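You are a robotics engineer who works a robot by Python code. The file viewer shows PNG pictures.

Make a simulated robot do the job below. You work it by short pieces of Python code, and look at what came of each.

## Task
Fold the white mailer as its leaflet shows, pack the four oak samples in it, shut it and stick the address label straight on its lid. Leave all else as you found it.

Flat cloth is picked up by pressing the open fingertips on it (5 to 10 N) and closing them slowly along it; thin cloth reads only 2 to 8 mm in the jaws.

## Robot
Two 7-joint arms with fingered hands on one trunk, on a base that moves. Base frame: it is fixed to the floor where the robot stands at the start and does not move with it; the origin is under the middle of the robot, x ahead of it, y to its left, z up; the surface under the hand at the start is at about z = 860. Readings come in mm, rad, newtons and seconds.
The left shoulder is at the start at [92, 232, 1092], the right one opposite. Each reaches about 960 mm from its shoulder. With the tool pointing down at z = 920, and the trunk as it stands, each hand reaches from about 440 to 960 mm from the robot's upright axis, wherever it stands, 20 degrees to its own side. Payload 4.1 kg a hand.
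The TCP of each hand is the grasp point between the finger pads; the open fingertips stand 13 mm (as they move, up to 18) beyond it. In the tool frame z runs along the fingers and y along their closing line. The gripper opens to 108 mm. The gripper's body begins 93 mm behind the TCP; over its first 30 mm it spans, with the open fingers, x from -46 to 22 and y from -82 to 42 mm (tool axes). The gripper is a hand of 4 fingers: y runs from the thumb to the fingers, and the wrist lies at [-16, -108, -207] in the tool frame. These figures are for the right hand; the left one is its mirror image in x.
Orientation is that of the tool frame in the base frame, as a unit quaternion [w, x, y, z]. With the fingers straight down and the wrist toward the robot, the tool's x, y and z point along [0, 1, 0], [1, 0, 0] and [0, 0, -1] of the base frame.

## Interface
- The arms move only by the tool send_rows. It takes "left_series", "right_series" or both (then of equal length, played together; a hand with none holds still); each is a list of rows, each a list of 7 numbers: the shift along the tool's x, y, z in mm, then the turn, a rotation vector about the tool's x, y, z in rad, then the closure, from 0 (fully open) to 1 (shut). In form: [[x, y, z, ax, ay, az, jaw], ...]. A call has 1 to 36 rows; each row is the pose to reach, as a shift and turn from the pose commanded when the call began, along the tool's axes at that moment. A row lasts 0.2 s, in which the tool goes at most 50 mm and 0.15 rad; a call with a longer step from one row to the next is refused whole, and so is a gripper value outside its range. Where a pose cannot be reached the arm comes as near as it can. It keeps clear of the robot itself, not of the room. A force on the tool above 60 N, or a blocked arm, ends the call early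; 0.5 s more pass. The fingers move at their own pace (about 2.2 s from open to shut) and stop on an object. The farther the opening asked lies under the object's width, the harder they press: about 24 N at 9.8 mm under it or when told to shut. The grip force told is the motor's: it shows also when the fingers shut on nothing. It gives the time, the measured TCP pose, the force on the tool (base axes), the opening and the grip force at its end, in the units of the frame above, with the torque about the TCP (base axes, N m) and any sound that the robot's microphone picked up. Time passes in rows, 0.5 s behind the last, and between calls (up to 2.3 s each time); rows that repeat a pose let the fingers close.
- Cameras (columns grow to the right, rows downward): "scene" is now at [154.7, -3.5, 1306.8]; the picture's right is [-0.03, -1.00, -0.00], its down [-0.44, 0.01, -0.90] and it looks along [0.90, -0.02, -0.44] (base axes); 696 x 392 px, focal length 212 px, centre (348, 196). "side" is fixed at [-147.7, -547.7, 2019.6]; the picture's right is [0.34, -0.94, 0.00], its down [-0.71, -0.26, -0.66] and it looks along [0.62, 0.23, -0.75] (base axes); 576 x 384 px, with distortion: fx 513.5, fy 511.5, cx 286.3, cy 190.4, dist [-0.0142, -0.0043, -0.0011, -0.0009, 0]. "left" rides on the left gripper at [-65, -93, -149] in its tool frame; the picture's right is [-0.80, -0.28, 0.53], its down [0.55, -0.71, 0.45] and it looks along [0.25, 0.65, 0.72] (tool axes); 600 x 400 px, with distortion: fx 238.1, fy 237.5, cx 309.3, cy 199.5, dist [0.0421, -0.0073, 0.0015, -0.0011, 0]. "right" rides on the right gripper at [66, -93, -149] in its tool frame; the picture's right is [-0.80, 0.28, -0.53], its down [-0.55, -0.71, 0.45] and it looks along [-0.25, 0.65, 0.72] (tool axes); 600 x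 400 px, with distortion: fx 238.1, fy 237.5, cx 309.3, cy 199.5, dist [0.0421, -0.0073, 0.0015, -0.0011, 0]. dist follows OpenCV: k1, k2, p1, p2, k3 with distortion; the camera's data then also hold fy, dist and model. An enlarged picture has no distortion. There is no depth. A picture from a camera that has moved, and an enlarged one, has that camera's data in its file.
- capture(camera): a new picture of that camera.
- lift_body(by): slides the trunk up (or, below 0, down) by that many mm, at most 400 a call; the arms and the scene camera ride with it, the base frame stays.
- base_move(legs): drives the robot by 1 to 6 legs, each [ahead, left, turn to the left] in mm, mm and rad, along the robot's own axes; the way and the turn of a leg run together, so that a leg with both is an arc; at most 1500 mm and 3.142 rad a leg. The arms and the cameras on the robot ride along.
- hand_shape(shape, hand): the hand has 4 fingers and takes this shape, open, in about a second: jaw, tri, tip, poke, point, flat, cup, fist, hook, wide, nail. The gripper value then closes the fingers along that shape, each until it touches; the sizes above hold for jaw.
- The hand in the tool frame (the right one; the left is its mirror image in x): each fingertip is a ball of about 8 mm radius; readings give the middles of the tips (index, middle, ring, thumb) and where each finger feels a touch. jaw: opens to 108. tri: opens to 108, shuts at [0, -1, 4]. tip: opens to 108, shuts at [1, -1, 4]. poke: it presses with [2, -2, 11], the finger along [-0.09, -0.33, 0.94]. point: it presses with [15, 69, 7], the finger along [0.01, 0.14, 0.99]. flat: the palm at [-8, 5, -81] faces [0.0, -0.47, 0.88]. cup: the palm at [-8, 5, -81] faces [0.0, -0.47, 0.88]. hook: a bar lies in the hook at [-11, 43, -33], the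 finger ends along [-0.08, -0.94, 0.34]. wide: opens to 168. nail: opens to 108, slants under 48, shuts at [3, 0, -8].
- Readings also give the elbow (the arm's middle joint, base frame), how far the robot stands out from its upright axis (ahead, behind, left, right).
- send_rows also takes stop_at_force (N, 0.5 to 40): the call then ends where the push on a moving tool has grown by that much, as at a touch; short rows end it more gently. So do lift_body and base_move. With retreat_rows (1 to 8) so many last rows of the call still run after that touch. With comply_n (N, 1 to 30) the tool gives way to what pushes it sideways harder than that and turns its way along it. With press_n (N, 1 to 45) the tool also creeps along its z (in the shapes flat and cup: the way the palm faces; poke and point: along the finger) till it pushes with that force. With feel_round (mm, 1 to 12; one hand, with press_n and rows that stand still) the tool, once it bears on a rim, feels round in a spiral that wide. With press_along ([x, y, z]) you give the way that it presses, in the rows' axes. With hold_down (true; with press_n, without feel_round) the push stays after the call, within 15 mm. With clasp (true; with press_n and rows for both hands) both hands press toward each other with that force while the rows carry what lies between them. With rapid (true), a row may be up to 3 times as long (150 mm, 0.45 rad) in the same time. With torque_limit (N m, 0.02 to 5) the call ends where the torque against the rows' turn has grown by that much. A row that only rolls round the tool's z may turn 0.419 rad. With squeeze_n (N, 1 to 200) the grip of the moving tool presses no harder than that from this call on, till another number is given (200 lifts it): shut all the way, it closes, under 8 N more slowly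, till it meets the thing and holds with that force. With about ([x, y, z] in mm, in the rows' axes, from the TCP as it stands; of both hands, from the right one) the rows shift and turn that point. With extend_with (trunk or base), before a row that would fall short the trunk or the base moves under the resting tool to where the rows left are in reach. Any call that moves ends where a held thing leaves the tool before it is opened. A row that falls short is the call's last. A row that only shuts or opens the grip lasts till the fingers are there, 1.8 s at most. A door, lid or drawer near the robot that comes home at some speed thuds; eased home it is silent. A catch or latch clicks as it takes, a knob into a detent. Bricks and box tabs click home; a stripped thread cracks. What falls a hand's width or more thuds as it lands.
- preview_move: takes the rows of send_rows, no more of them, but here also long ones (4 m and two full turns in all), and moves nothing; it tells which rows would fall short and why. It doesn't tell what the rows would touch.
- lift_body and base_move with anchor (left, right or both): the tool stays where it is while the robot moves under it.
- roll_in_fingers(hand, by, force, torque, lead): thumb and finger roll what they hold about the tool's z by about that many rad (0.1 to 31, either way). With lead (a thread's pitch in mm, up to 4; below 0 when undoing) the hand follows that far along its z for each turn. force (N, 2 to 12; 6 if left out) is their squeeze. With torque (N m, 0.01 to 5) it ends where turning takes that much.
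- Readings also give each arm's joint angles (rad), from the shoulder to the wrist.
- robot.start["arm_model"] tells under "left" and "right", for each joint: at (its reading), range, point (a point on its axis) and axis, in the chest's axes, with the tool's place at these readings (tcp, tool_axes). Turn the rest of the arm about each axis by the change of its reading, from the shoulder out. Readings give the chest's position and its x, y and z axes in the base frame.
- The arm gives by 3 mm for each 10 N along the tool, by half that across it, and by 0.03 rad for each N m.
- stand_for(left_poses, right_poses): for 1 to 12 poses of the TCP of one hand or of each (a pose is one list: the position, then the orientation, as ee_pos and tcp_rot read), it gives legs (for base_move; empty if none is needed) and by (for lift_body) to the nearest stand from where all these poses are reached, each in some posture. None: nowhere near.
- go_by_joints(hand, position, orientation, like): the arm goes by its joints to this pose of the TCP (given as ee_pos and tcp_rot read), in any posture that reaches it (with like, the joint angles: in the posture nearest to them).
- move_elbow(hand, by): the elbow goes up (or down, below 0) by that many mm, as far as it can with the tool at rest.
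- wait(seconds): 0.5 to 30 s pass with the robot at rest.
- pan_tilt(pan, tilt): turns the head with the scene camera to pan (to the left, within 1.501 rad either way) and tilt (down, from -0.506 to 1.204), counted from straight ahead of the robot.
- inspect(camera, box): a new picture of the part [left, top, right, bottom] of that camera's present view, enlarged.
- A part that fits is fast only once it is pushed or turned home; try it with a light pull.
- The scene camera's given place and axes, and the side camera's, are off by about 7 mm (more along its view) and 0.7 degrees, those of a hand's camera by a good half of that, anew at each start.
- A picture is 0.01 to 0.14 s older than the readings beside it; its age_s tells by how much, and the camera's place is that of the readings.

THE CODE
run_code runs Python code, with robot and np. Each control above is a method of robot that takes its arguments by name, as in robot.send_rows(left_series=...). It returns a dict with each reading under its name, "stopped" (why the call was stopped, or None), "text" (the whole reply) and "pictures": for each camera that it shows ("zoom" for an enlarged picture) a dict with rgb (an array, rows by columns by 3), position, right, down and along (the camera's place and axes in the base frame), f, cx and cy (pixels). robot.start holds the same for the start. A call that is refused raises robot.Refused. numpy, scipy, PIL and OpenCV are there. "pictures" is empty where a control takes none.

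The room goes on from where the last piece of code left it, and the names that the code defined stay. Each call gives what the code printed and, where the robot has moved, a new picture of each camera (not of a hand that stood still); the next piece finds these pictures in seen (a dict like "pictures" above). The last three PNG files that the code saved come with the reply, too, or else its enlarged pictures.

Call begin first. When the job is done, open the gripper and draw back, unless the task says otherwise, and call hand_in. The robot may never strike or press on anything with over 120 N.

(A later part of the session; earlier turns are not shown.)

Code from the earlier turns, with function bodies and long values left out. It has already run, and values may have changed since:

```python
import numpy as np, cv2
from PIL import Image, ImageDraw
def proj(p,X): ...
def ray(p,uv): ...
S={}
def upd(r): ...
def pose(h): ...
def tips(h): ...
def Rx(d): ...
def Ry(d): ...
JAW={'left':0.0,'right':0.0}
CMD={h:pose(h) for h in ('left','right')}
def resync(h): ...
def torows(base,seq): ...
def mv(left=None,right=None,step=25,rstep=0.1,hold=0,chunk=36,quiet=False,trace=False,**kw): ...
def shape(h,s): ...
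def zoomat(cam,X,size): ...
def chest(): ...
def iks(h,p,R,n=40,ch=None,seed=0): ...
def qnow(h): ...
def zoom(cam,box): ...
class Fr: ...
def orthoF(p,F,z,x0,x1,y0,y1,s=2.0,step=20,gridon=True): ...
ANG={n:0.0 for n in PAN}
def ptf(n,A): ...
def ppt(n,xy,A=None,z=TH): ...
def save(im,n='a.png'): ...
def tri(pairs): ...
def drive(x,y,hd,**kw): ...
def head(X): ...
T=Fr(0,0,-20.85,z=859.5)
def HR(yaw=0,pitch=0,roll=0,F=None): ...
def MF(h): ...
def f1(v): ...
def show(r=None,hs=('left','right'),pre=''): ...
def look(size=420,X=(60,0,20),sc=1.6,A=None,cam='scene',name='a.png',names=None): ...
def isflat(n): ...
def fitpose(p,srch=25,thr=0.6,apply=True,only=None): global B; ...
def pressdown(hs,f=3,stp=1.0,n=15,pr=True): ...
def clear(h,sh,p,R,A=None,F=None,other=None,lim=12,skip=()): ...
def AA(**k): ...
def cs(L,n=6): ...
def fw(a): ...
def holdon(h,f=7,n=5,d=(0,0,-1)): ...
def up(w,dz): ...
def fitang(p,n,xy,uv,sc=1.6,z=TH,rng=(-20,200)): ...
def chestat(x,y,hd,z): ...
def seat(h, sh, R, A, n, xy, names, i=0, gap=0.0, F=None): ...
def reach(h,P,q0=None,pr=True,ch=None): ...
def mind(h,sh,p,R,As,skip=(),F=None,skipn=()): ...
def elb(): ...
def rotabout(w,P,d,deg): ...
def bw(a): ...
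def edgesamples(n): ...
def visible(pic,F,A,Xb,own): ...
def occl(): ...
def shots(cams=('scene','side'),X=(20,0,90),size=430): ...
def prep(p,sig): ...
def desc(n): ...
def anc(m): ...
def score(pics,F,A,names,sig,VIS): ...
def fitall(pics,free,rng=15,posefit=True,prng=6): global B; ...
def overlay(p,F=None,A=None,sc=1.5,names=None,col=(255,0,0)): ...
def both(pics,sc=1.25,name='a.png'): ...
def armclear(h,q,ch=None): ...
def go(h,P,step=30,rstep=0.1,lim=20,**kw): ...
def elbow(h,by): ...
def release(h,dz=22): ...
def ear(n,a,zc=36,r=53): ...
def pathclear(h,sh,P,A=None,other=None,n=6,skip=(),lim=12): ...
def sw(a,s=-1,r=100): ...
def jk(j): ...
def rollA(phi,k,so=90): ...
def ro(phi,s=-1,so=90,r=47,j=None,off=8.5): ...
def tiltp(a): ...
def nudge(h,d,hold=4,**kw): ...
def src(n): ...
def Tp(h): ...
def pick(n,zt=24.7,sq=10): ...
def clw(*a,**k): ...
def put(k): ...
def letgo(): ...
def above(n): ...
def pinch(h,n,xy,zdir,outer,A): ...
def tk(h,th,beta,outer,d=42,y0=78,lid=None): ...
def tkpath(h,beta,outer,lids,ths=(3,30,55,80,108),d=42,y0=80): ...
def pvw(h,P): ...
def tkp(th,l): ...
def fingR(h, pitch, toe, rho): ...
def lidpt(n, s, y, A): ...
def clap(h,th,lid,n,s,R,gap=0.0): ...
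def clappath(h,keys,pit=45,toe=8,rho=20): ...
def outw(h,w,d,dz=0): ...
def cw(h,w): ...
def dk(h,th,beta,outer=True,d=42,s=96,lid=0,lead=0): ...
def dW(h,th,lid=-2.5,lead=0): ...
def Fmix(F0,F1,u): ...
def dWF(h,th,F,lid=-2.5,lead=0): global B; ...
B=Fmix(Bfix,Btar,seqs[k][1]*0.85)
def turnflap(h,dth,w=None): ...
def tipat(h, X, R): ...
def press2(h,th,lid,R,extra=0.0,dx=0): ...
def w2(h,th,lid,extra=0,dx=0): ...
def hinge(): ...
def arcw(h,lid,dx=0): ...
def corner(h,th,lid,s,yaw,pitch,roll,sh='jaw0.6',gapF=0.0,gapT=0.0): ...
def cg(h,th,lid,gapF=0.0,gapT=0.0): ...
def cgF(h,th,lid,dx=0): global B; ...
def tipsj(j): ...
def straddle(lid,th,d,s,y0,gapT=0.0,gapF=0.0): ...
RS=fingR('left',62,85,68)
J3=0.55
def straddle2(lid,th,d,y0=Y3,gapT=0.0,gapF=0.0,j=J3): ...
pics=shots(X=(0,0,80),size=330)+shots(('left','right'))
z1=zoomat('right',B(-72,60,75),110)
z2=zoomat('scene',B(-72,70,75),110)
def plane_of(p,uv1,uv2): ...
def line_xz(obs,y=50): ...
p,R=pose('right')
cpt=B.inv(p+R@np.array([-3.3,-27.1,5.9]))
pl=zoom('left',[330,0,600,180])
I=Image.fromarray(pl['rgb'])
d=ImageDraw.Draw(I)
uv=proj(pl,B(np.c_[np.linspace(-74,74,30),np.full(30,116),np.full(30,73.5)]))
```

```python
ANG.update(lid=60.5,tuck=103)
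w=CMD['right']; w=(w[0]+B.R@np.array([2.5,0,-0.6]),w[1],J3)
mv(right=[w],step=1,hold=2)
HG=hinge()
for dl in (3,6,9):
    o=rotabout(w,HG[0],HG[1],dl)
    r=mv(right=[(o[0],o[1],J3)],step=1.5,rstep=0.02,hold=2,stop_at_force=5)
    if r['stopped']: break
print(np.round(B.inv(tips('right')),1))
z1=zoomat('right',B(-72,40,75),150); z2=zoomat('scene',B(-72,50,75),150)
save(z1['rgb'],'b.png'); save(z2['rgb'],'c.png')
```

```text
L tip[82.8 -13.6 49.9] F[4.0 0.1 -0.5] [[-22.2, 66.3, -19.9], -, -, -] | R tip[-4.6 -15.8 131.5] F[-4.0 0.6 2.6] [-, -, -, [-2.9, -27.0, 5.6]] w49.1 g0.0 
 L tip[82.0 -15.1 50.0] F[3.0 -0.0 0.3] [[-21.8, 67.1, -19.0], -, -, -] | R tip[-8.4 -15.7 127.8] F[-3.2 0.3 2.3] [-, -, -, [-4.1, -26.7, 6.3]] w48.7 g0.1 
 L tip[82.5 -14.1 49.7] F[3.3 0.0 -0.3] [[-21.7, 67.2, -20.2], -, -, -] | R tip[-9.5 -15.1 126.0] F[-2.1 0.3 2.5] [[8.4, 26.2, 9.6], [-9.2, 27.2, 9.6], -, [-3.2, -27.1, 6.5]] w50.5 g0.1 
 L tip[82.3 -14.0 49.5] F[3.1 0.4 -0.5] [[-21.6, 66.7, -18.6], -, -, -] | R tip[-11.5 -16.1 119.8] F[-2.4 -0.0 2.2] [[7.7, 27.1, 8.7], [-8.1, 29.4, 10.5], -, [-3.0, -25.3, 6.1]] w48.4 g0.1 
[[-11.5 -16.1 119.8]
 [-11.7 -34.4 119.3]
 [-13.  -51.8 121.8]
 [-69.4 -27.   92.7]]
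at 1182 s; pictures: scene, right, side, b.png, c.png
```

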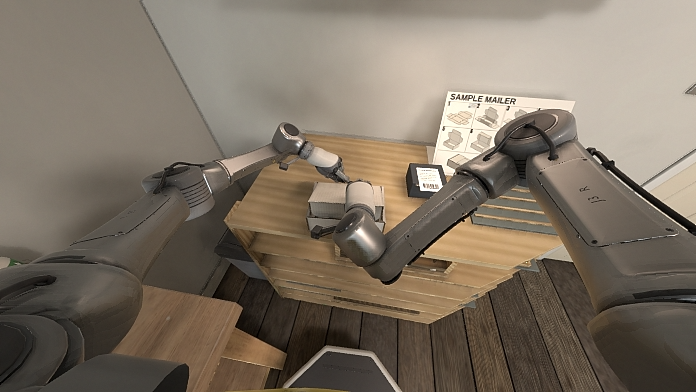

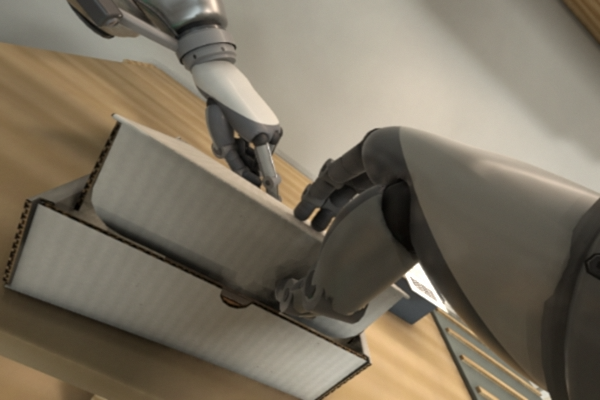

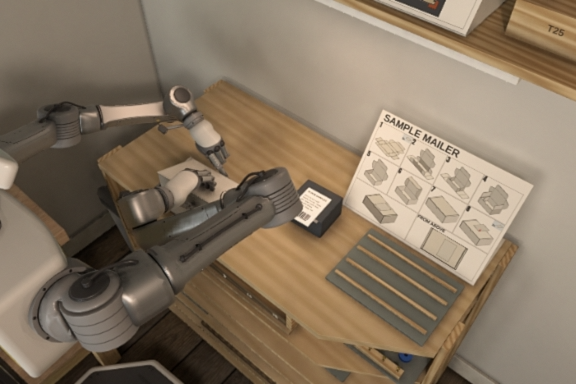

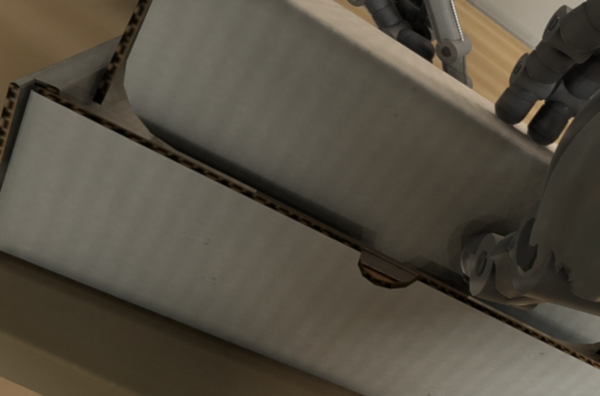

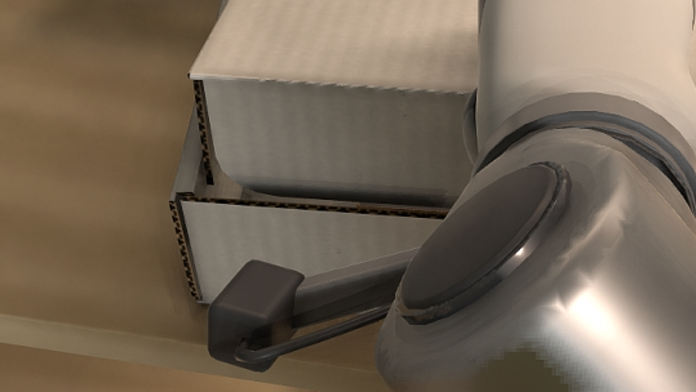

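```python
w=CMD['right']; Pth=w[0]+w[1]@tipsj(J3)[3]
for dl,dx in ((-5,0),(-10,-0.5),(-14,-1.0)):
    o=rotabout((w[0],w[1]),Pth,HG[1],dl)
    r=mv(right=[(o[0]+B.R@np.array([dx,0,0]),o[1],J3)],step=1.5,rstep=0.02,hold=2,stop_at_force=5)
    if r['stopped']: break
print(np.round(B.inv(tips('right')),1))
z1=zoomat('right',B(-72,40,75),150); z2=zoomat('scene',B(-72,50,75),150)
save(z1['rgb'],'b.png'); save(z2['rgb'],'c.png')
```

```text
L tip[82.0 -12.3 49.6] F[3.5 0.3 -0.6] [[-22.0, 65.6, -20.6], -, -, -] | R tip[-9.1 -15.6 114.8] F[-3.1 1.0 4.2] [-, [-10.8, 30.5, 13.6], -, [-3.9, -26.6, 5.2]] w49.8 g0.0 
 L tip[82.1 -14.4 49.2] F[4.1 0.8 -0.5] [[-21.8, 66.9, -20.4], -, -, -] | R tip[-9.6 -15.6 108.5] F[-4.8 -1.8 5.4] [-, [-9.2, 29.9, 12.3], -, [-3.6, -27.0, 5.8]] w48.1 g0.0 
 L tip[82.1 -14.7 49.4] F[3.9 0.4 -0.8] [[-21.4, 66.9, -20.5], -, -, -] | R tip[-8.8 -15.8 105.4] F[-6.6 -0.8 7.0] [-, [-9.6, 29.6, 10.9], -, [-2.7, -26.9, 3.8]] w48.0 g0.1 
[[ -8.8 -15.8 105.4]
 [ -9.4 -33.6 105.2]
 [-10.2 -51.5 108.7]
 [-72.3 -26.5  92.2]]
at 1187 s; pictures: scene, right, side, b.png, c.png
```

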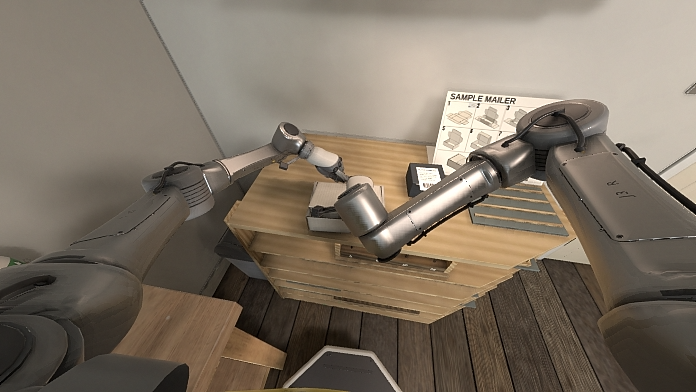

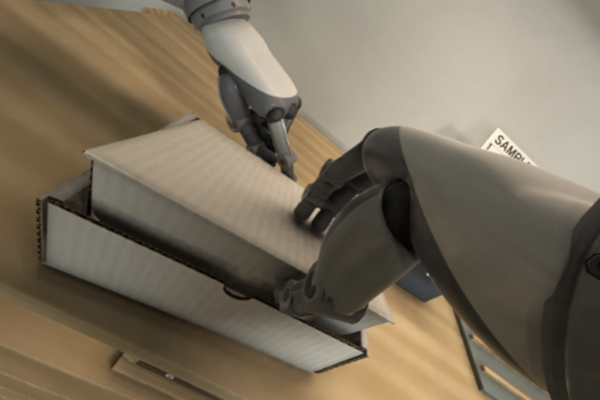

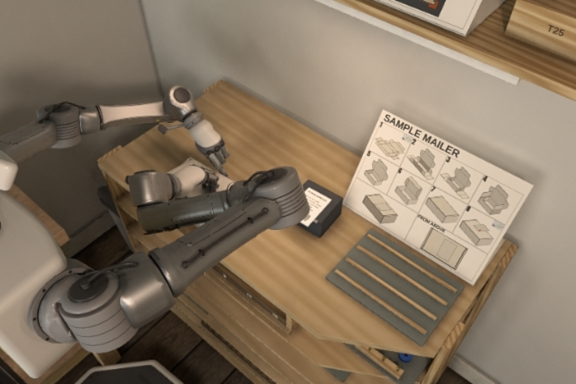

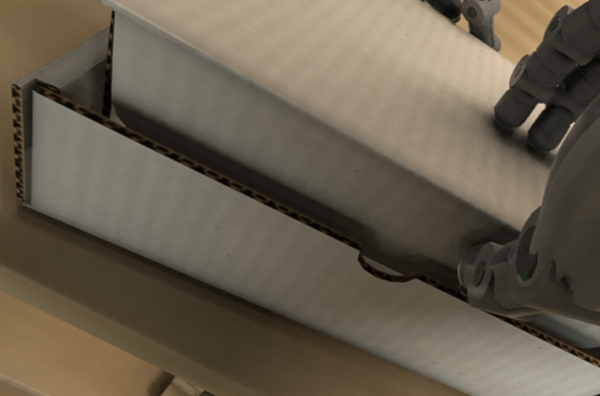

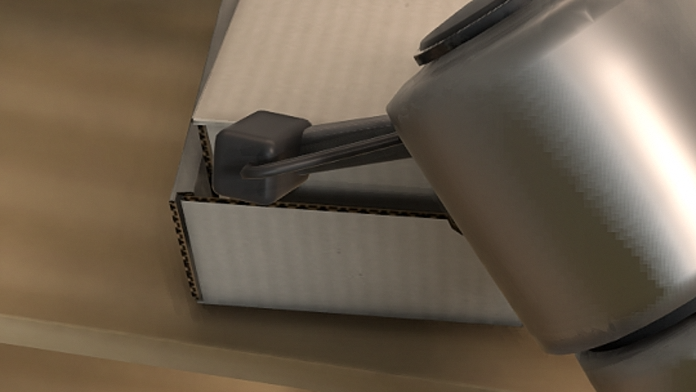

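```python
w=CMD['right']; J4=0.25
dy=(tipsj(J4)[:2].mean(0)-tipsj(J3)[:2].mean(0))
p2=w[0]-w[1]@dy
rows=torows(CMD['right'],[(w[0]+(p2-w[0])*u,w[1],J3+(J4-J3)*u) for u in (0.25,0.5,0.75,1,1,1)])
r=upd(robot.send_rows(right_series=rows)); JAW['right']=J4; CMD['right']=(p2,w[1]); show()
if r['stopped']: resync('right')
print(np.round(B.inv(tips('right')),1))
z1=zoomat('right',B(-72,40,75),150); z2=zoomat('scene',B(-72,50,75),150)
save(z1['rgb'],'b.png'); save(z2['rgb'],'c.png')
```

```text
L tip[81.5 -15.5 50.4] F[0.1 -0.1 -0.0] - | R tip[-6.8 -17.3 103.5] F[0.2 -0.0 0.6] - w80.4 g0.0 
[[  -6.8  -17.3  103.5]
 [  -7.8  -36.5  104.4]
 [  -9.1  -54.2  107.5]
 [-102.2  -30.2   85.8]]
at 1189 s; pictures: scene, right, side, b.png, c.png
```

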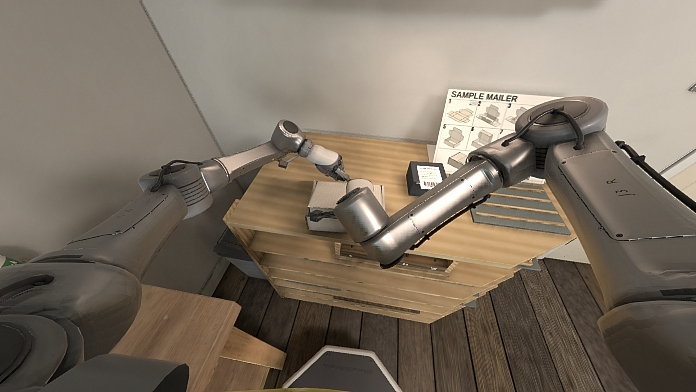

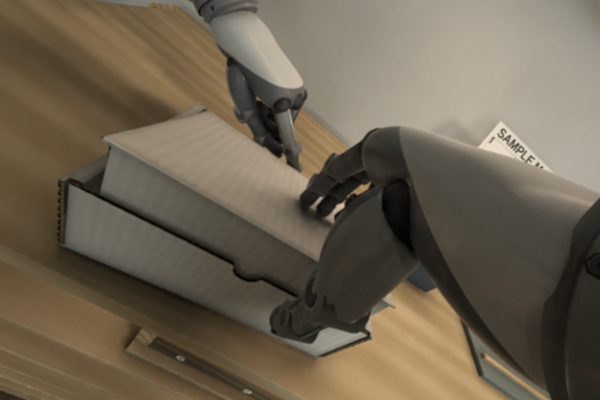

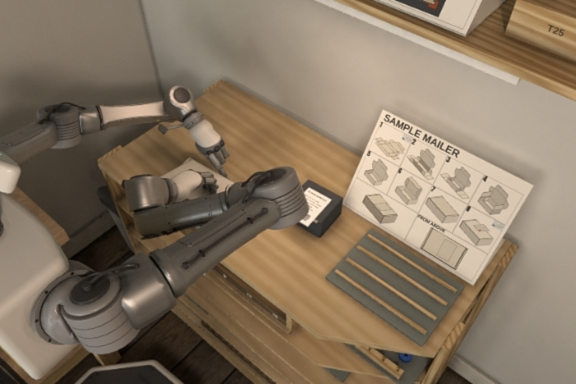

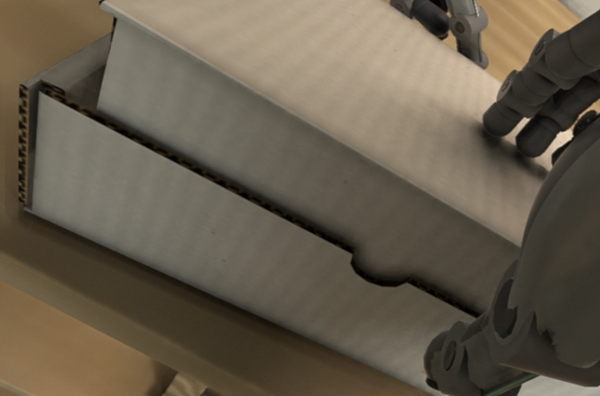

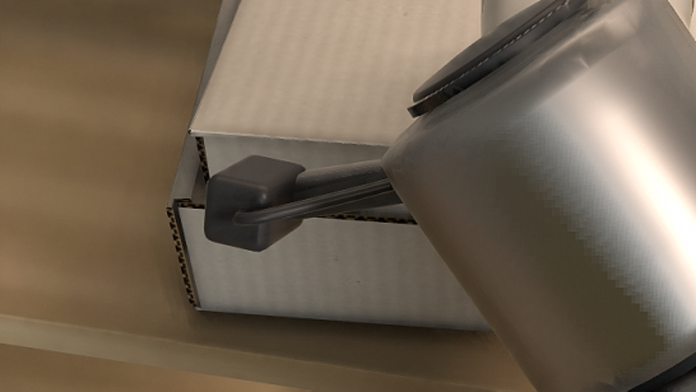

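```python
R=HR(0,5); t4=tipsj(J4)
def fing(x,z,y=-8): return (B(x,y,z)-R@t4[:2].mean(0),R,J4)
mv(right=[fing(-15,112,-20),fing(-22,112)],step=5,hold=1,quiet=True)
for z in (98,92,87,83,80):
    r=mv(right=[fing(-24,z)],step=1.5,hold=3,stop_at_force=7)
    if r['stopped'] or MF('right')[2]>7: break
z1=zoomat('right',B(-72,40,75),150); z2=zoomat('scene',B(-72,50,75),150)
save(z1['rgb'],'b.png'); save(z2['rgb'],'c.png')
```

```text
L tip[81.5 -15.5 50.4] F[-0.1 0.4 0.0] - | R tip[-24.3 2.8 97.9] F[0.3 -0.2 2.7] [-, [-10.2, 48.8, 13.3], -, -] w80.3 g0.0 
 L tip[81.3 -15.6 50.4] F[-0.2 0.1 -0.3] - | R tip[-23.5 2.5 93.1] F[0.1 0.4 3.7] [-, [-10.4, 47.3, 13.5], -, -] w79.8 g0.1 
 L tip[81.2 -15.7 50.5] F[-0.1 -0.2 0.2] - | R tip[-24.6 1.5 87.1] F[-0.7 -0.2 3.2] [-, [-9.7, 49.4, 12.7], -, -] w80.3 g0.1 
 L tip[81.3 -15.5 50.4] F[-0.3 -0.1 -0.3] - | R tip[-24.5 3.0 83.7] F[-0.4 0.1 3.2] [-, [-10.7, 49.4, 13.3], -, -] w80.4 g0.0 
 L tip[81.4 -15.5 50.4] F[-0.3 0.1 -0.1] - | R tip[-23.2 1.9 79.5] F[0.1 -0.0 2.2] [-, [-10.6, 47.9, 12.9], -, -] w80.2 g0.1
at 1199 s; pictures: scene, right, side, b.png, c.png
```

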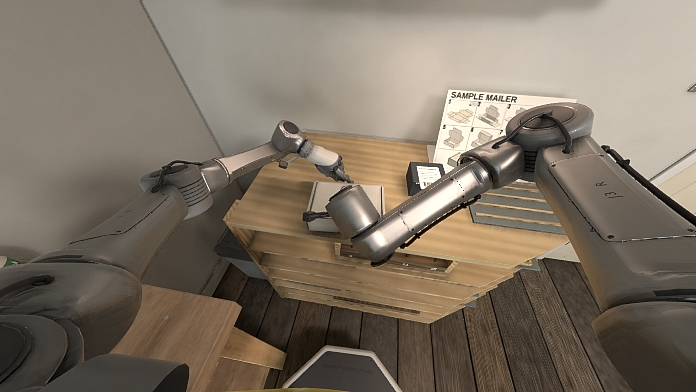

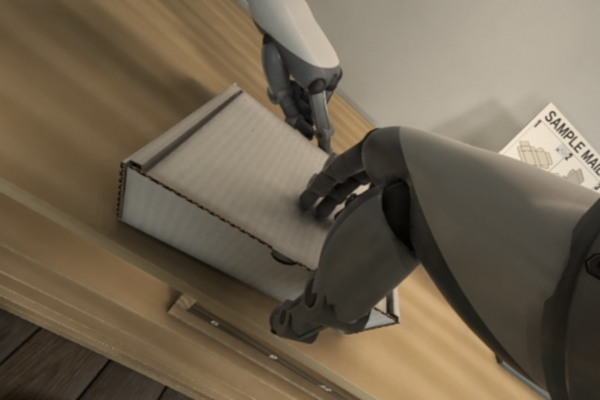

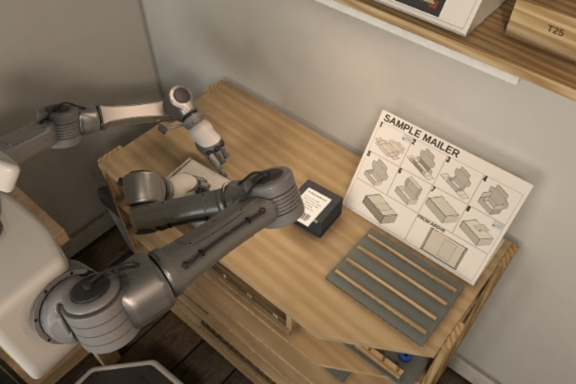

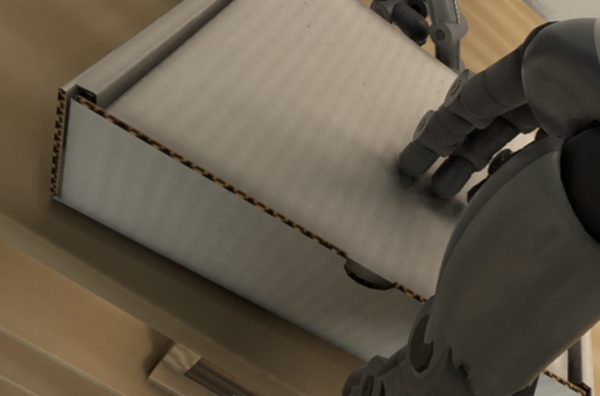

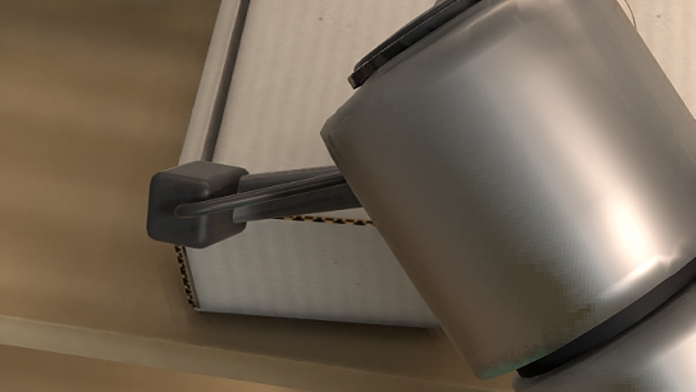

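```python
for z in (78.5,77,75.5):
    r=mv(right=[fing(-24,z)],step=1,hold=3,stop_at_force=6)
    if r['stopped'] or MF('right')[2]>5.5: break
mv(right=[fing(-24,84)],step=1.5,hold=2)
mv(right=[fing(-24,130)],step=10,quiet=True)
mv(left=[(CMD['left'][0]+B.R@[15,0,0],RS,0),(CMD['left'][0]+B.R@[20,40,110],RS,0)],step=12,quiet=True)
go('right',[(B(-30,-200,200),HR(40,5),0.25)])
go('left',[(B(20,260,200),HR(-50,10),0)])
ANG.update(lid=90,tuck=90,dustL=90,dustR=90)
pics=shots(X=(0,0,60),size=260)+shots(('left','right')); fitall(pics,['lid'],rng=5,prng=3); both(pics[:2]); both(pics[2:],name='b.png')
save(np.hstack([pics[0]['rgb'][:384],pics[1]['rgb'][:384]]),'c.png')
```

```text
L tip[81.2 -15.6 50.4] F[0.0 0.2 -0.1] - | R tip[-23.2 1.4 80.6] F[-0.3 -0.7 5.2] [-, [-9.6, 48.0, 11.8], -, -] w79.9 g0.1 
 L tip[81.2 -15.8 50.3] F[0.2 0.0 0.2] - | R tip[-23.0 0.9 80.6] F[-1.3 -0.6 6.0] [-, [-10.8, 48.0, 12.3], -, -] w79.9 g0.2 
 L tip[81.5 -15.3 50.3] F[-0.1 0.2 -0.2] - | R tip[-23.6 2.4 83.6] F[0.0 -0.2 0.0] - w80.2 g0.1 
 L tip[101.9 26.0 159.6] F[0.2 -0.9 0.1] - | R tip[3.0 -161.4 198.1] F[0.4 0.3 0.3] - w80.2 g0.1 
 L tip[50.4 200.2 211.0] F[0.5 -0.4 -0.5] - | R tip[3.2 -161.4 198.2] F[-0.4 -0.4 0.6] - w80.2 g0.1 
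pose [-5.9 1.5 0.4] {'lid': 92.5}
at 1213 s; pictures: scene, right, left, side, a.png, b.png, c.png
```

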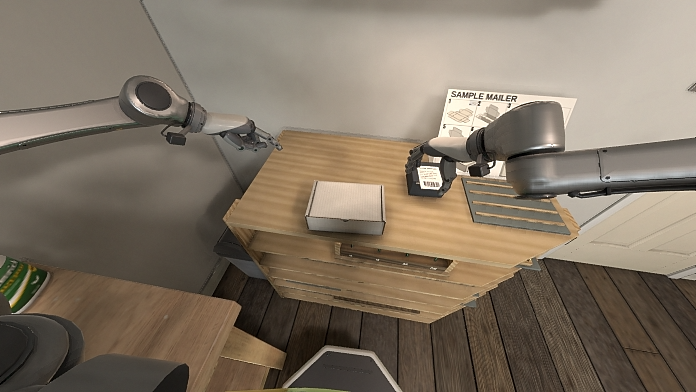

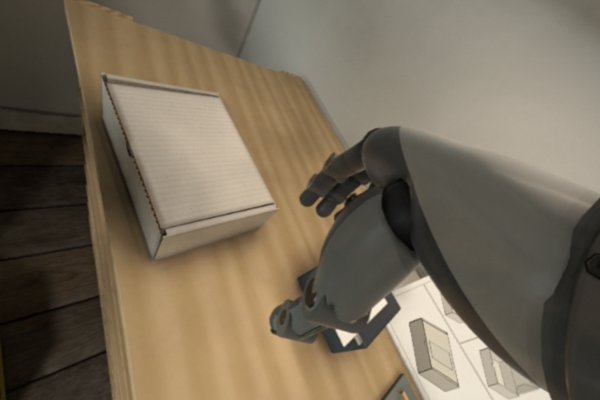

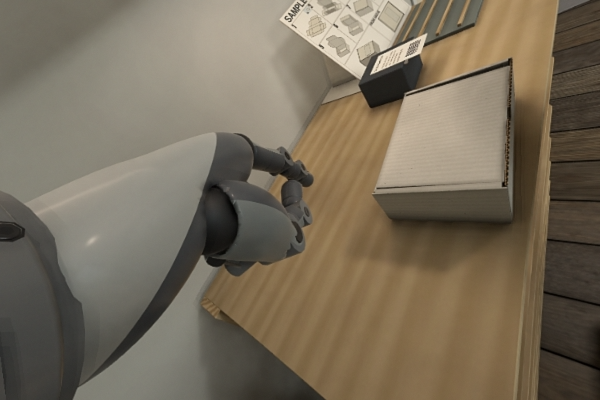

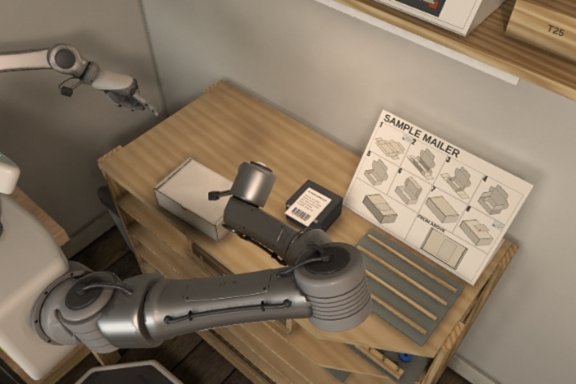

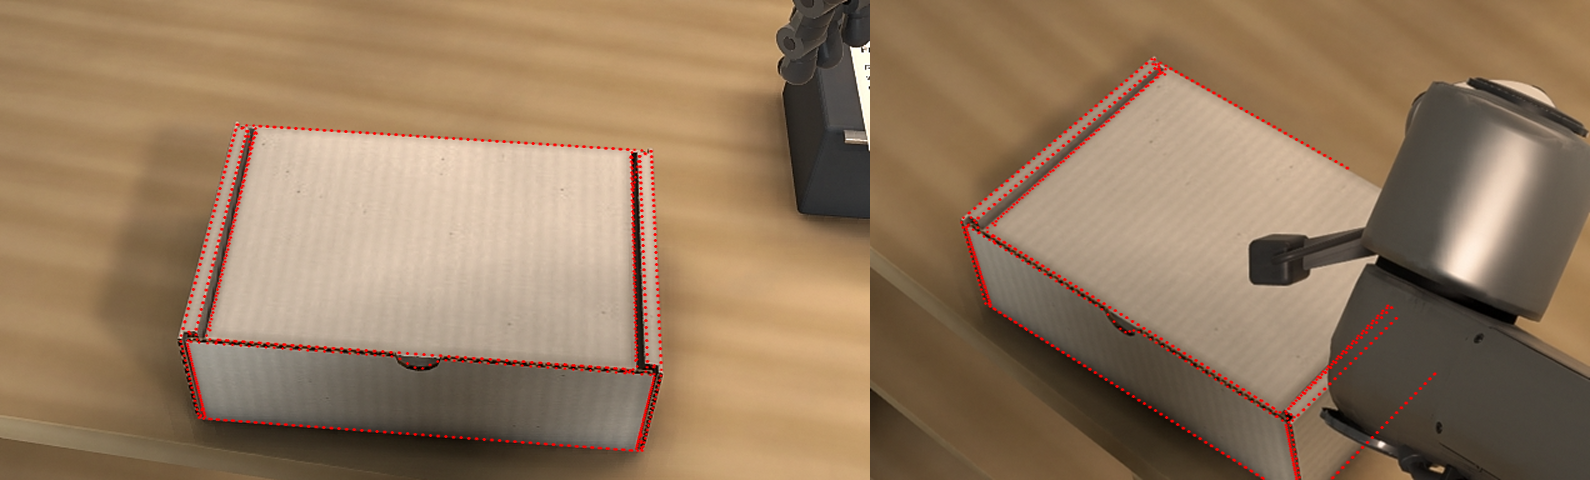

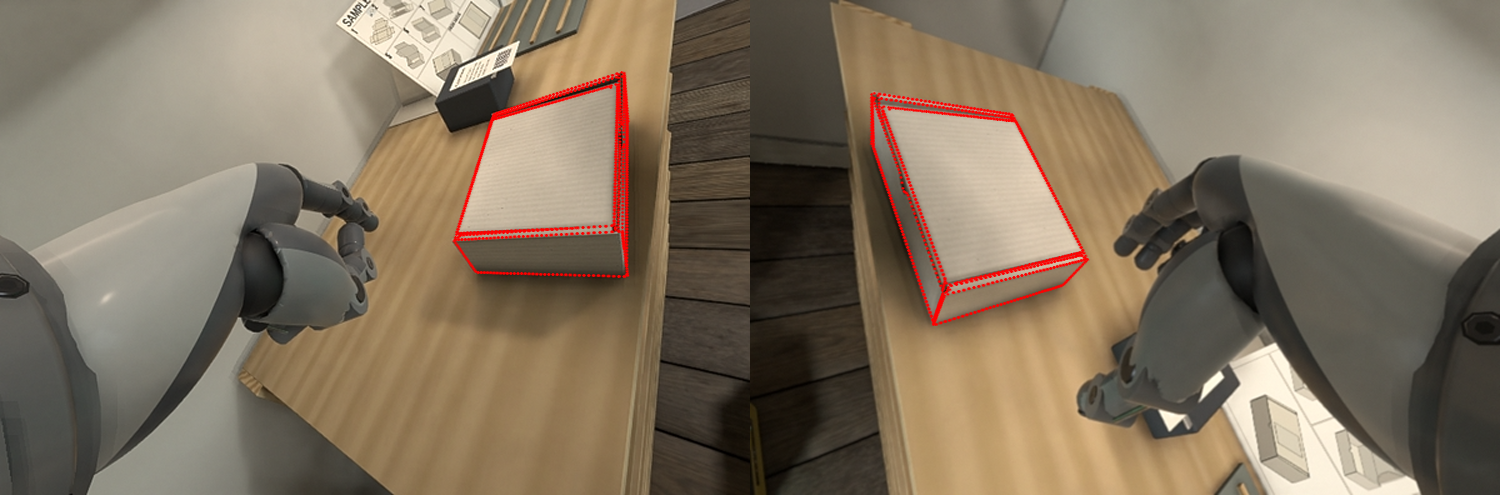

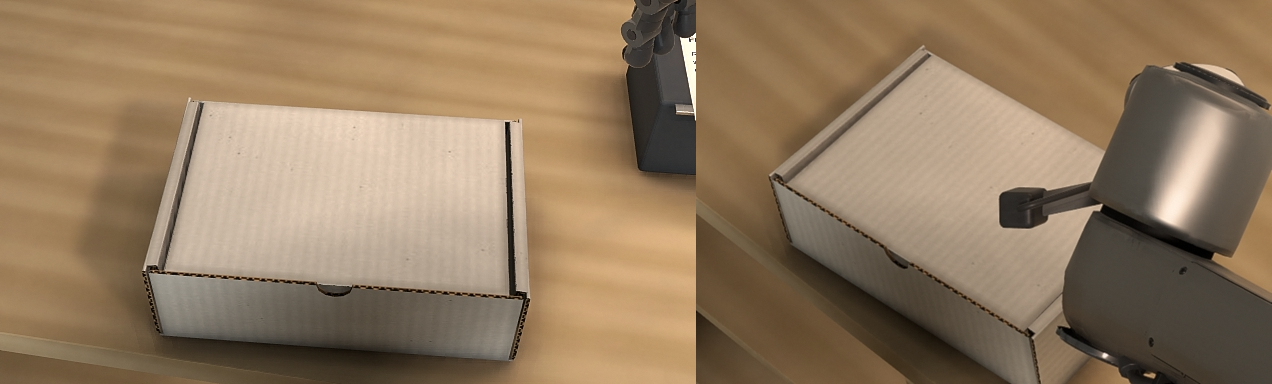

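```python
print(np.round(T.inv(B.o),1),B.yaw-T.yaw)
go('right',[(T(620,-140,130),HR(5,10,F=T),0.25)])
X=T(770,-32,70); head(X)
pa=zoomat('right',X,150); pb=zoomat('scene',X,150); pc=zoomat('side',X,150); pd=zoomat('left',X,150)
save(np.hstack([pa['rgb'][:384],pb['rgb'][:384]]),'a.png'); save(np.hstack([pc['rgb'][:384],pd['rgb'][:384]]),'b.png')
print([p['rgb'].shape for p in (pa,pb,pc,pd)])
```

```text
[610.7 233.5   0. ] 5.148308492597305
 L tip[57.7 197.9 212.0] F[0.6 0.3 0.0] - | R tip[23.0 -362.8 133.1] F[0.6 0.9 -0.4] - w80.2 g0.0 
[(396, 600, 3), (392, 696, 3), (384, 576, 3), (396, 600, 3)]
at 1216 s; pictures: scene, right, side, a.png, b.png
```

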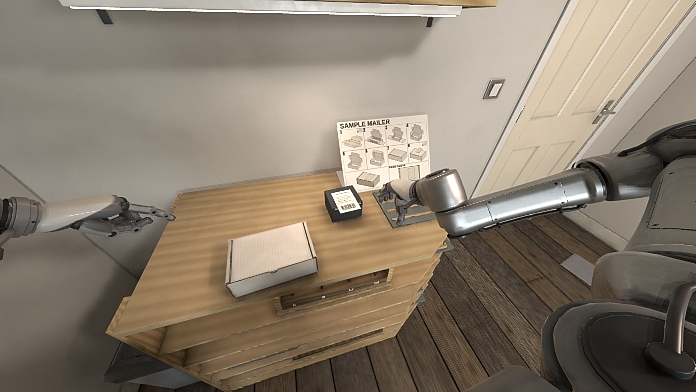

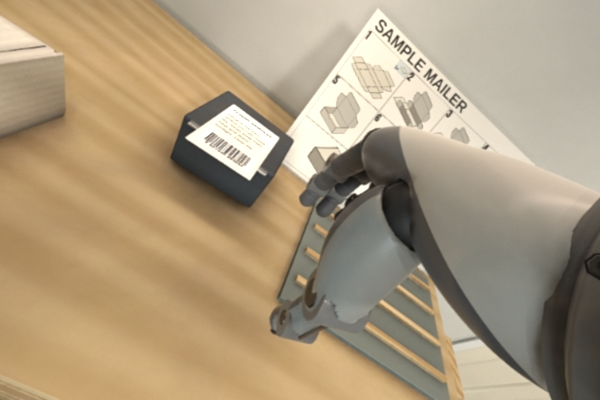

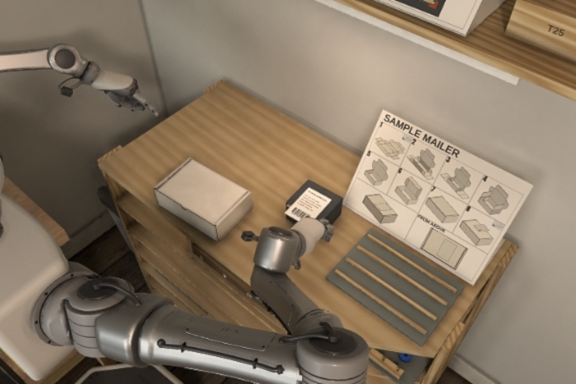

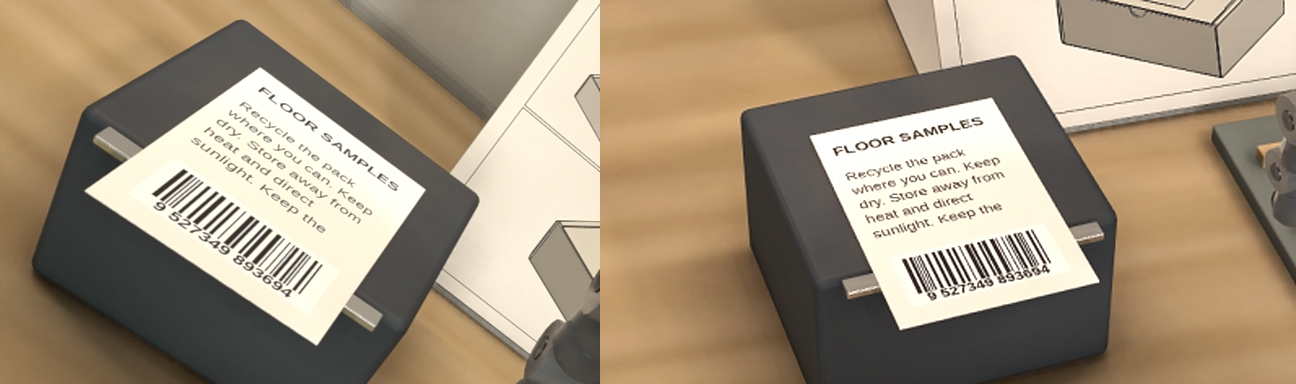

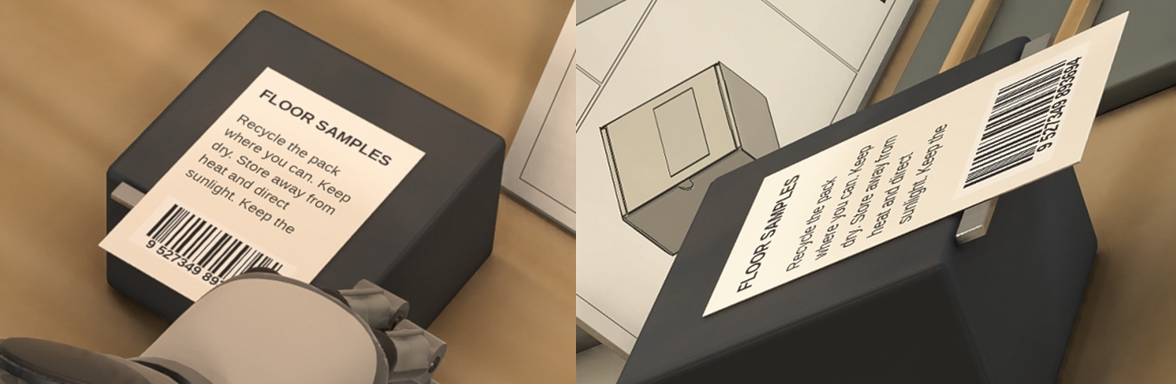

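```python
obs={'BL':[(pa,(260.5,67.5)),(pb,(209.5,135)),(pc,(267,67)),(pd,(126,317))],
'BR':[(pa,(425.5,189.5)),(pb,(393,97.5)),(pc,(426,151)),(pd,(189,178))],
'FR':[(pa,(317,345.5)),(pb,(498,282)),(pd,(553,11))],
'FL':[(pa,(84.5,191)),(pb,(298,329)),(pc,(98,246)),(pd,(506,161))],
'barFL':[(pa,(93,137)),(pb,(247,290)),(pc,(111,192)),(pd,(408,227))],
'barFR':[(pa,(373,325)),(pb,(503,233)),(pd,(475,32))]}
LB={}
for k,o in obs.items():
    X=tri(o); LB[k]=T.inv(X); print(k,np.round(LB[k],1),[np.round(proj(p,X)[0]-u).tolist() for p,u in o])
print('size',np.linalg.norm(LB['BL']-LB['FL']),np.linalg.norm(LB['BR']-LB['FR']),np.linalg.norm(LB['BL']-LB['BR']),np.linalg.norm(LB['FL']-LB['FR']))
zl=np.mean([LB[k][2] for k in ('BL','BR','FL','FR')])
save(np.hstack([orthoF(p,T,zl,690,860,-100,40,s=3,step=20) for p in (pa,pb,pd)]),'a.png')
```

```text
BL [812.   12.5  75.8] [[-4.0, 2.0], [1.0, 0.0], [1.0, -2.0], [-2.0, -2.0]]
BR [817.5 -63.1  76.2] [[-2.0, 2.0], [-0.0, -1.0], [-0.0, 0.0], [-3.0, -2.0]]
FR [704.1 -71.2  76.1] [[-4.0, 2.0], [1.0, -2.0], [-3.0, -1.0]]
FL [698.6   4.1  75.5] [[-6.0, 4.0], [3.0, -0.0], [0.0, -2.0], [-4.0, -1.0]]
barFL [722.1  17.7  74.7] [[-3.0, 1.0], [1.0, 3.0], [1.0, -1.0], [-5.0, -2.0]]
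barFR [728.8 -80.6  75.8] [[-2.0, 3.0], [-0.0, -0.0], [-3.0, -2.0]]
size 113.73790665726163 113.60786968482991 75.84651815705747 75.5050794836803
at 1216 s; pictures: a.png
```

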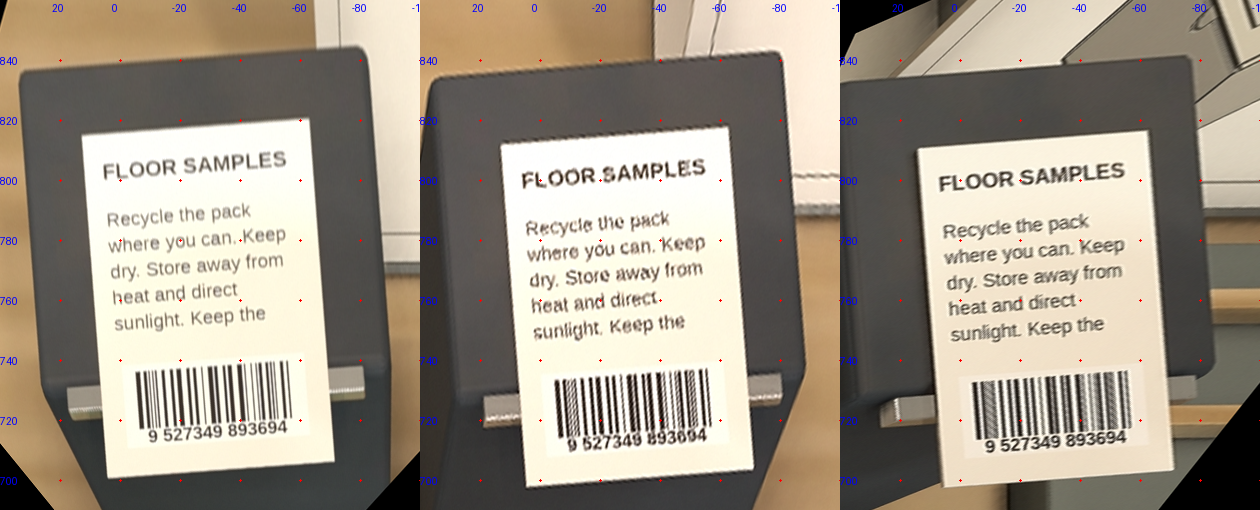

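```python
Lc=np.mean([LB[k] for k in ('BL','BR','FL','FR')],0); v=(LB['BL']+LB['BR']-LB['FL']-LB['FR']); Lyaw=np.degrees(np.arctan2(v[1],v[0]))
t=T(Lc[0],Lc[1],0); LF=Fr(t[0],t[1],T.yaw+Lyaw,z=859.5); print(np.round(Lc,1),Lyaw)
def RH(F,tilt=0):   # fingers forward, thumb on top, tilted nose-down
    z=np.array([1,0,0.]); y=np.array([0,0,-1.]); return F.R@Ry(tilt)@np.c_[np.cross(y,z),y,z]
print(np.round(LF.R.T@RH(LF,15),2))
wp=(LF(-57+11-3.5,0,77.5),RH(LF)); wq=(B(-47,-19.5,72+28),RH(B,16))
print('place',cs(clear('right','jaw1',*wq,lim=20),8))
c,C=chest(); X_,Y_,H_=S['robot x, y, heading']; rp=T.inv(np.array([X_,Y_,859.5]))
for a_,b_ in ((45,150),(-30,175),(-90,175)):
    ch2=(c+T.R@np.array([a_-rp[0],b_-rp[1],0.]),C); sol=iks('right',*wp,n=24,ch=ch2); seenq=[]
    for m,q,e in sol:
        key=(np.sign(q[5]),np.sign(q[6]))
        if key in seenq: continue
        seenq.append(key); P=[wp,(wp[0]+LF.R@[-120,0,50],wp[1]),up(wq,50),wq]; o=reach('right',P,q0=q,pr=False,ch=ch2)
        print(a_,b_,'m',round(m,2),np.round(q,2),np.round(T.inv(e)),[round(x[0]) for x in o],np.round(o[-1][2],2),np.round(T.inv(o[-1][3])),min(armclear('right',x[2],ch2) for x in o))
print(qnow('right'))
```

```text
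[758.1 -29.4  75.9] 4.143563104625387
[[ 0.   -0.26  0.97]
 [-1.   -0.   -0.  ]
 [ 0.   -0.97 -0.26]]
place f1/front:-0.6 f2/front:2.5 f1/lid:4.8 f1/tuck:5.5 tip1/lid:7.9 f2/lid:8.1 tip1/front:8.2 f2/tuck:8.8
45 150 m 0.43 [ 0.21  0.35 -0.48  2.08 -0.11 -1.32 -2.49] [ 251. -191.   25.] [0, 0, 4, 0] [ 0.21 -0.3  -0.81  2.01 -0.56 -1.86 -2.57] [210.  59.  27.] (104.28328228402353, 'table')
45 150 m 0.05 [ 1.08  1.05 -1.36  2.07 -2.81  1.17  1.57] [ 435. -330.  326.] [1, 5, 0, 0] [ 1.07  0.37 -1.11  2.05 -2.62  1.88  1.52] [ 496. -106.  222.] (138.04108034139017, 'table')
-30 175 m 0.63 [ 0.38  0.51 -0.53  1.89  0.04 -1.2  -2.37] [ 238. -210.   70.] [0, 0, 0, 0] [ 0.36 -0.23 -0.63  1.93 -0.39 -1.81 -2.58] [194.  64.  37.] (117.26309261054061, 'table')
-30 175 m 0.11 [ 1.35  1.02 -1.68  1.82 -2.75  0.91  1.71] [ 391. -273.  391.] [0, 0, 0, 0] [ 1.49  0.54 -1.53  1.88 -2.31  1.4   1.76] [459. -92. 385.] (135.70224173653128, 'table')
-30 175 m 0.06 [ 0.43 -0.34  0.3   1.83 -0.22 -1.22  2.87] [214.  83.  53.] [0, 0, 72, 67] [ 0.2  -0.35 -0.32  2.1  -0.33 -1.67  2.95] [139.  90.  31.] (116.20177391929184, 'table')
-90 175 m 0.8 [ 0.7   0.8  -0.98  1.71  0.17 -1.   -1.92] [ 261. -271.  184.] [0, 0, 0, 0] [ 0.9   0.39 -1.12  1.93  0.36 -1.71 -1.75] [ 326. -109.  169.] (135.69380959908995, 'table')
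-90 175 m 0.2 [ 1.41  0.94 -1.75  1.59 -2.67  0.75  1.67] [ 350. -243.  398.] [0, 0, 0, 0] [ 1.57  0.54 -1.62  1.7  -2.23  1.21  1.68] [399. -86. 411.] (135.7391490019454, 'table')
-90 175 m 0.07 [ 0.62 -0.34  0.46  1.62 -0.24 -1.13  2.83] [204.  90.  84.] [0, 0, 69, 65] [ 0.38 -0.35 -0.16  1.92 -0.27 -1.64  2.95] [135.  96.  51.] (124.91206172900712, 'table')
[ 1.237  1.588 -1.758  2.396  0.248 -0.883  1.716]
at 1216 s; pictures: none, as the robot has not moved
```

```python
go('right',[(T(640,-150,240),HR(30,15,F=T),0.25)],quiet=True)
t=T(-90,172,0); drive(t[0],t[1],T.yaw+4)
print(Tp('left'),Tp('right'),armclear('left',qnow('left')))
shape('right','tri')
Rout=lambda F:F.R@np.c_[np.cross([0,1.,0],[1.,0,0]),[0,1.,0],[1.,0,0]]   # fingers forward, thumb to the right
PR=[(T(560,-90,240),HR(80,10,F=T),0.7),(T(580,-60,220),T.R@Ry(30)@T.R.T@Rout(T),0.7),(T(590,-45,190),T.R@Ry(15)@Rx(-45)@T.R.T@Rout(T),0.7),(LF(-150,0,150),RH(LF,5),0.7),(LF(-120,0,82),RH(LF),0.7)]
for w in PR: print(np.round(T.R.T@w[1][:,1],2),np.round(T.R.T@w[1][:,2],2))
print(pvw('right',PR)); o=reach('right',PR); print([round(armclear('right',x[2])[0]) for x in o])
pathclear('right','jaw0.7',PR,lim=30)
```

```text
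base [-23.4, 190.5, -0.293] None 
[473.5 518.5 200.2] [ 501.7 -125.5  240.6] (98.75468299854865, 'spray')
[0.17 0.97 0.17] [ 0.03  0.17 -0.98]
[-0.  1.  0.] [ 0.87 -0.   -0.5 ]
[-0.18  0.71 -0.68] [ 0.97  0.   -0.26]
[-0.09 -0.01 -1.  ] [ 0.99  0.07 -0.09]
[ 0.  0. -1.] [1.   0.07 0.  ]
every row is in reach
   ik 0.0 0.0 [ 1.57  1.4  -1.53  1.65  2.53 -0.94 -1.06] elbow T [ 239. -352.  496.] wrist T [ 551. -233.  425.]
   ik 0.2 0.0 [ 0.87  1.49 -1.18  2.16  0.24 -0.25  0.02] elbow T [ 174. -407.  390.] wrist T [ 409. -168.  338.]
   ik 0.0 0.0 [ 1.37  1.41 -1.78  2.2   0.28 -0.49 -0.64] elbow T [ 230. -370.  447.] wrist T [ 413. -110.  329.]
   ik 0.0 0.0 [ 1.55  1.17 -2.09  2.16  0.23 -0.95 -1.1 ] elbow T [ 303. -304.  457.] wrist T [411. -38. 276.]
   ik 0.0 0.0 [ 1.36  1.05 -2.05  1.94  0.   -0.94 -0.98] elbow T [ 323. -287.  390.] wrist T [431. -37. 190.]
[249, 300, 290, 240, 152]
  leg 
  leg 
  leg 
  leg 
  leg f1/table:26.6
at 1221 s; pictures: scene, right, left, side
```

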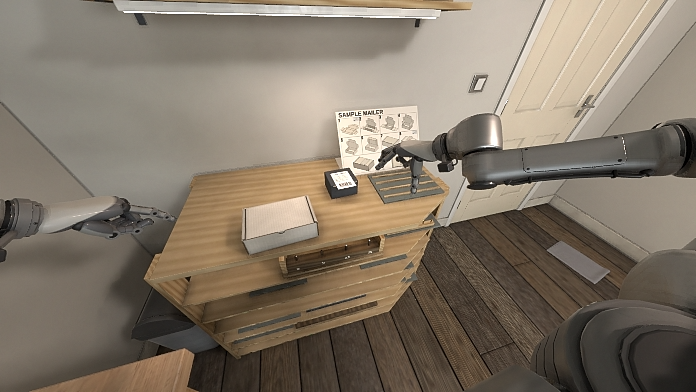

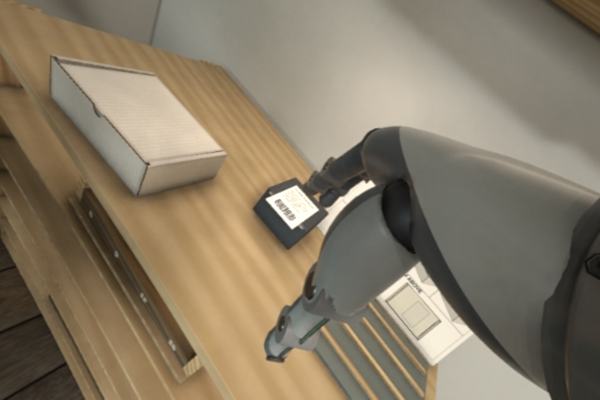

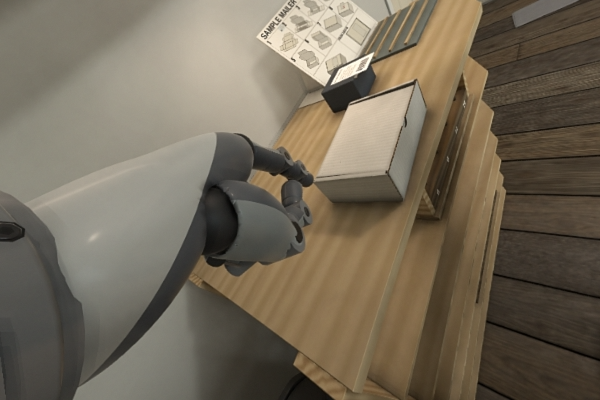

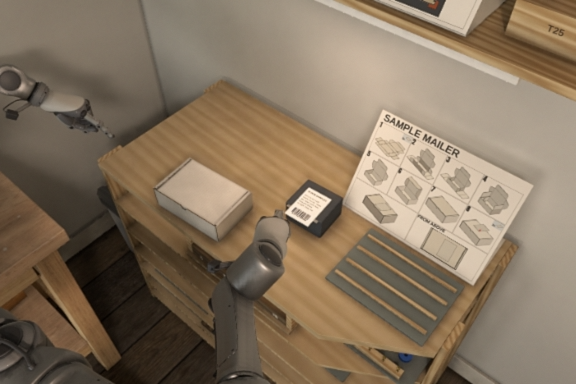

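```python
PR2=[(T(540,-70,230),HR(55,30,F=T),0.75),(T(570,-40,220),T.R@Ry(40)@T.R.T@Rout(T),0.75)]+[(w[0],w[1],0.75) for w in PR[2:]]
print(pvw('right',PR2)); o=reach('right',PR2)
for w in PR2:
    go('right',[w],quiet=True); print(qnow('right'))
resync('right'); mv(right=[PR2[-1]],hold=3)
print(np.round(LF.inv(tips('right')),1),S['right_width'])
pa=zoomat('right',LF(-10,0,76),150); save(pa['rgb'],'a.png')
```

```text
every row is in reach
   ik 0.0 0.0 [ 1.59  1.61 -2.02  2.07  0.77  0.25  0.74] elbow T [ 168. -394.  495.] wrist T [ 440. -241.  355.]
   ik 0.0 0.0 [ 1.39  1.51 -1.72  2.17  0.33 -0.2   0.18] elbow T [ 200. -386.  463.] wrist T [ 422. -148.  365.]
   ik 0.0 0.0 [ 1.59  1.39 -2.06  2.15  0.07 -0.41 -0.36] elbow T [ 239. -356.  483.] wrist T [ 413. -110.  329.]
   ik 0.0 0.0 [ 1.81  1.06 -2.45  2.13  0.13 -0.85 -0.79] elbow T [ 320. -256.  519.] wrist T [411. -38. 276.]
   ik 0.0 0.0 [ 1.58  0.95 -2.37  1.92 -0.05 -0.9  -0.68] elbow T [ 348. -243.  444.] wrist T [431. -37. 190.]
[ 1.614  1.606 -2.04   2.08   0.81   0.251  0.709]
[ 1.403  1.511 -1.735  2.168  0.328 -0.197  0.19 ]
[ 1.602  1.393 -2.077  2.157  0.054 -0.412 -0.344]
[ 1.599  1.152 -2.162  2.159  0.208 -0.937 -1.045]
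[ 1.395  1.033 -2.105  1.939 -0.005 -0.939 -0.934]
 L tip[-77.9 234.8 211.1] F[-0.3 0.0 -0.1] - | R tip[5.7 -282.6 61.3] F[-0.0 -0.2 0.1] - w28.0 g0.0 
[[-117.3   -9.6   61.3]
 [-116.1    8.1   60.7]
 [-180.5   25.5   89.1]
 [-118.    -1.5  103.7]] 28.0
at 1232 s; pictures: scene, right, side, a.png
```

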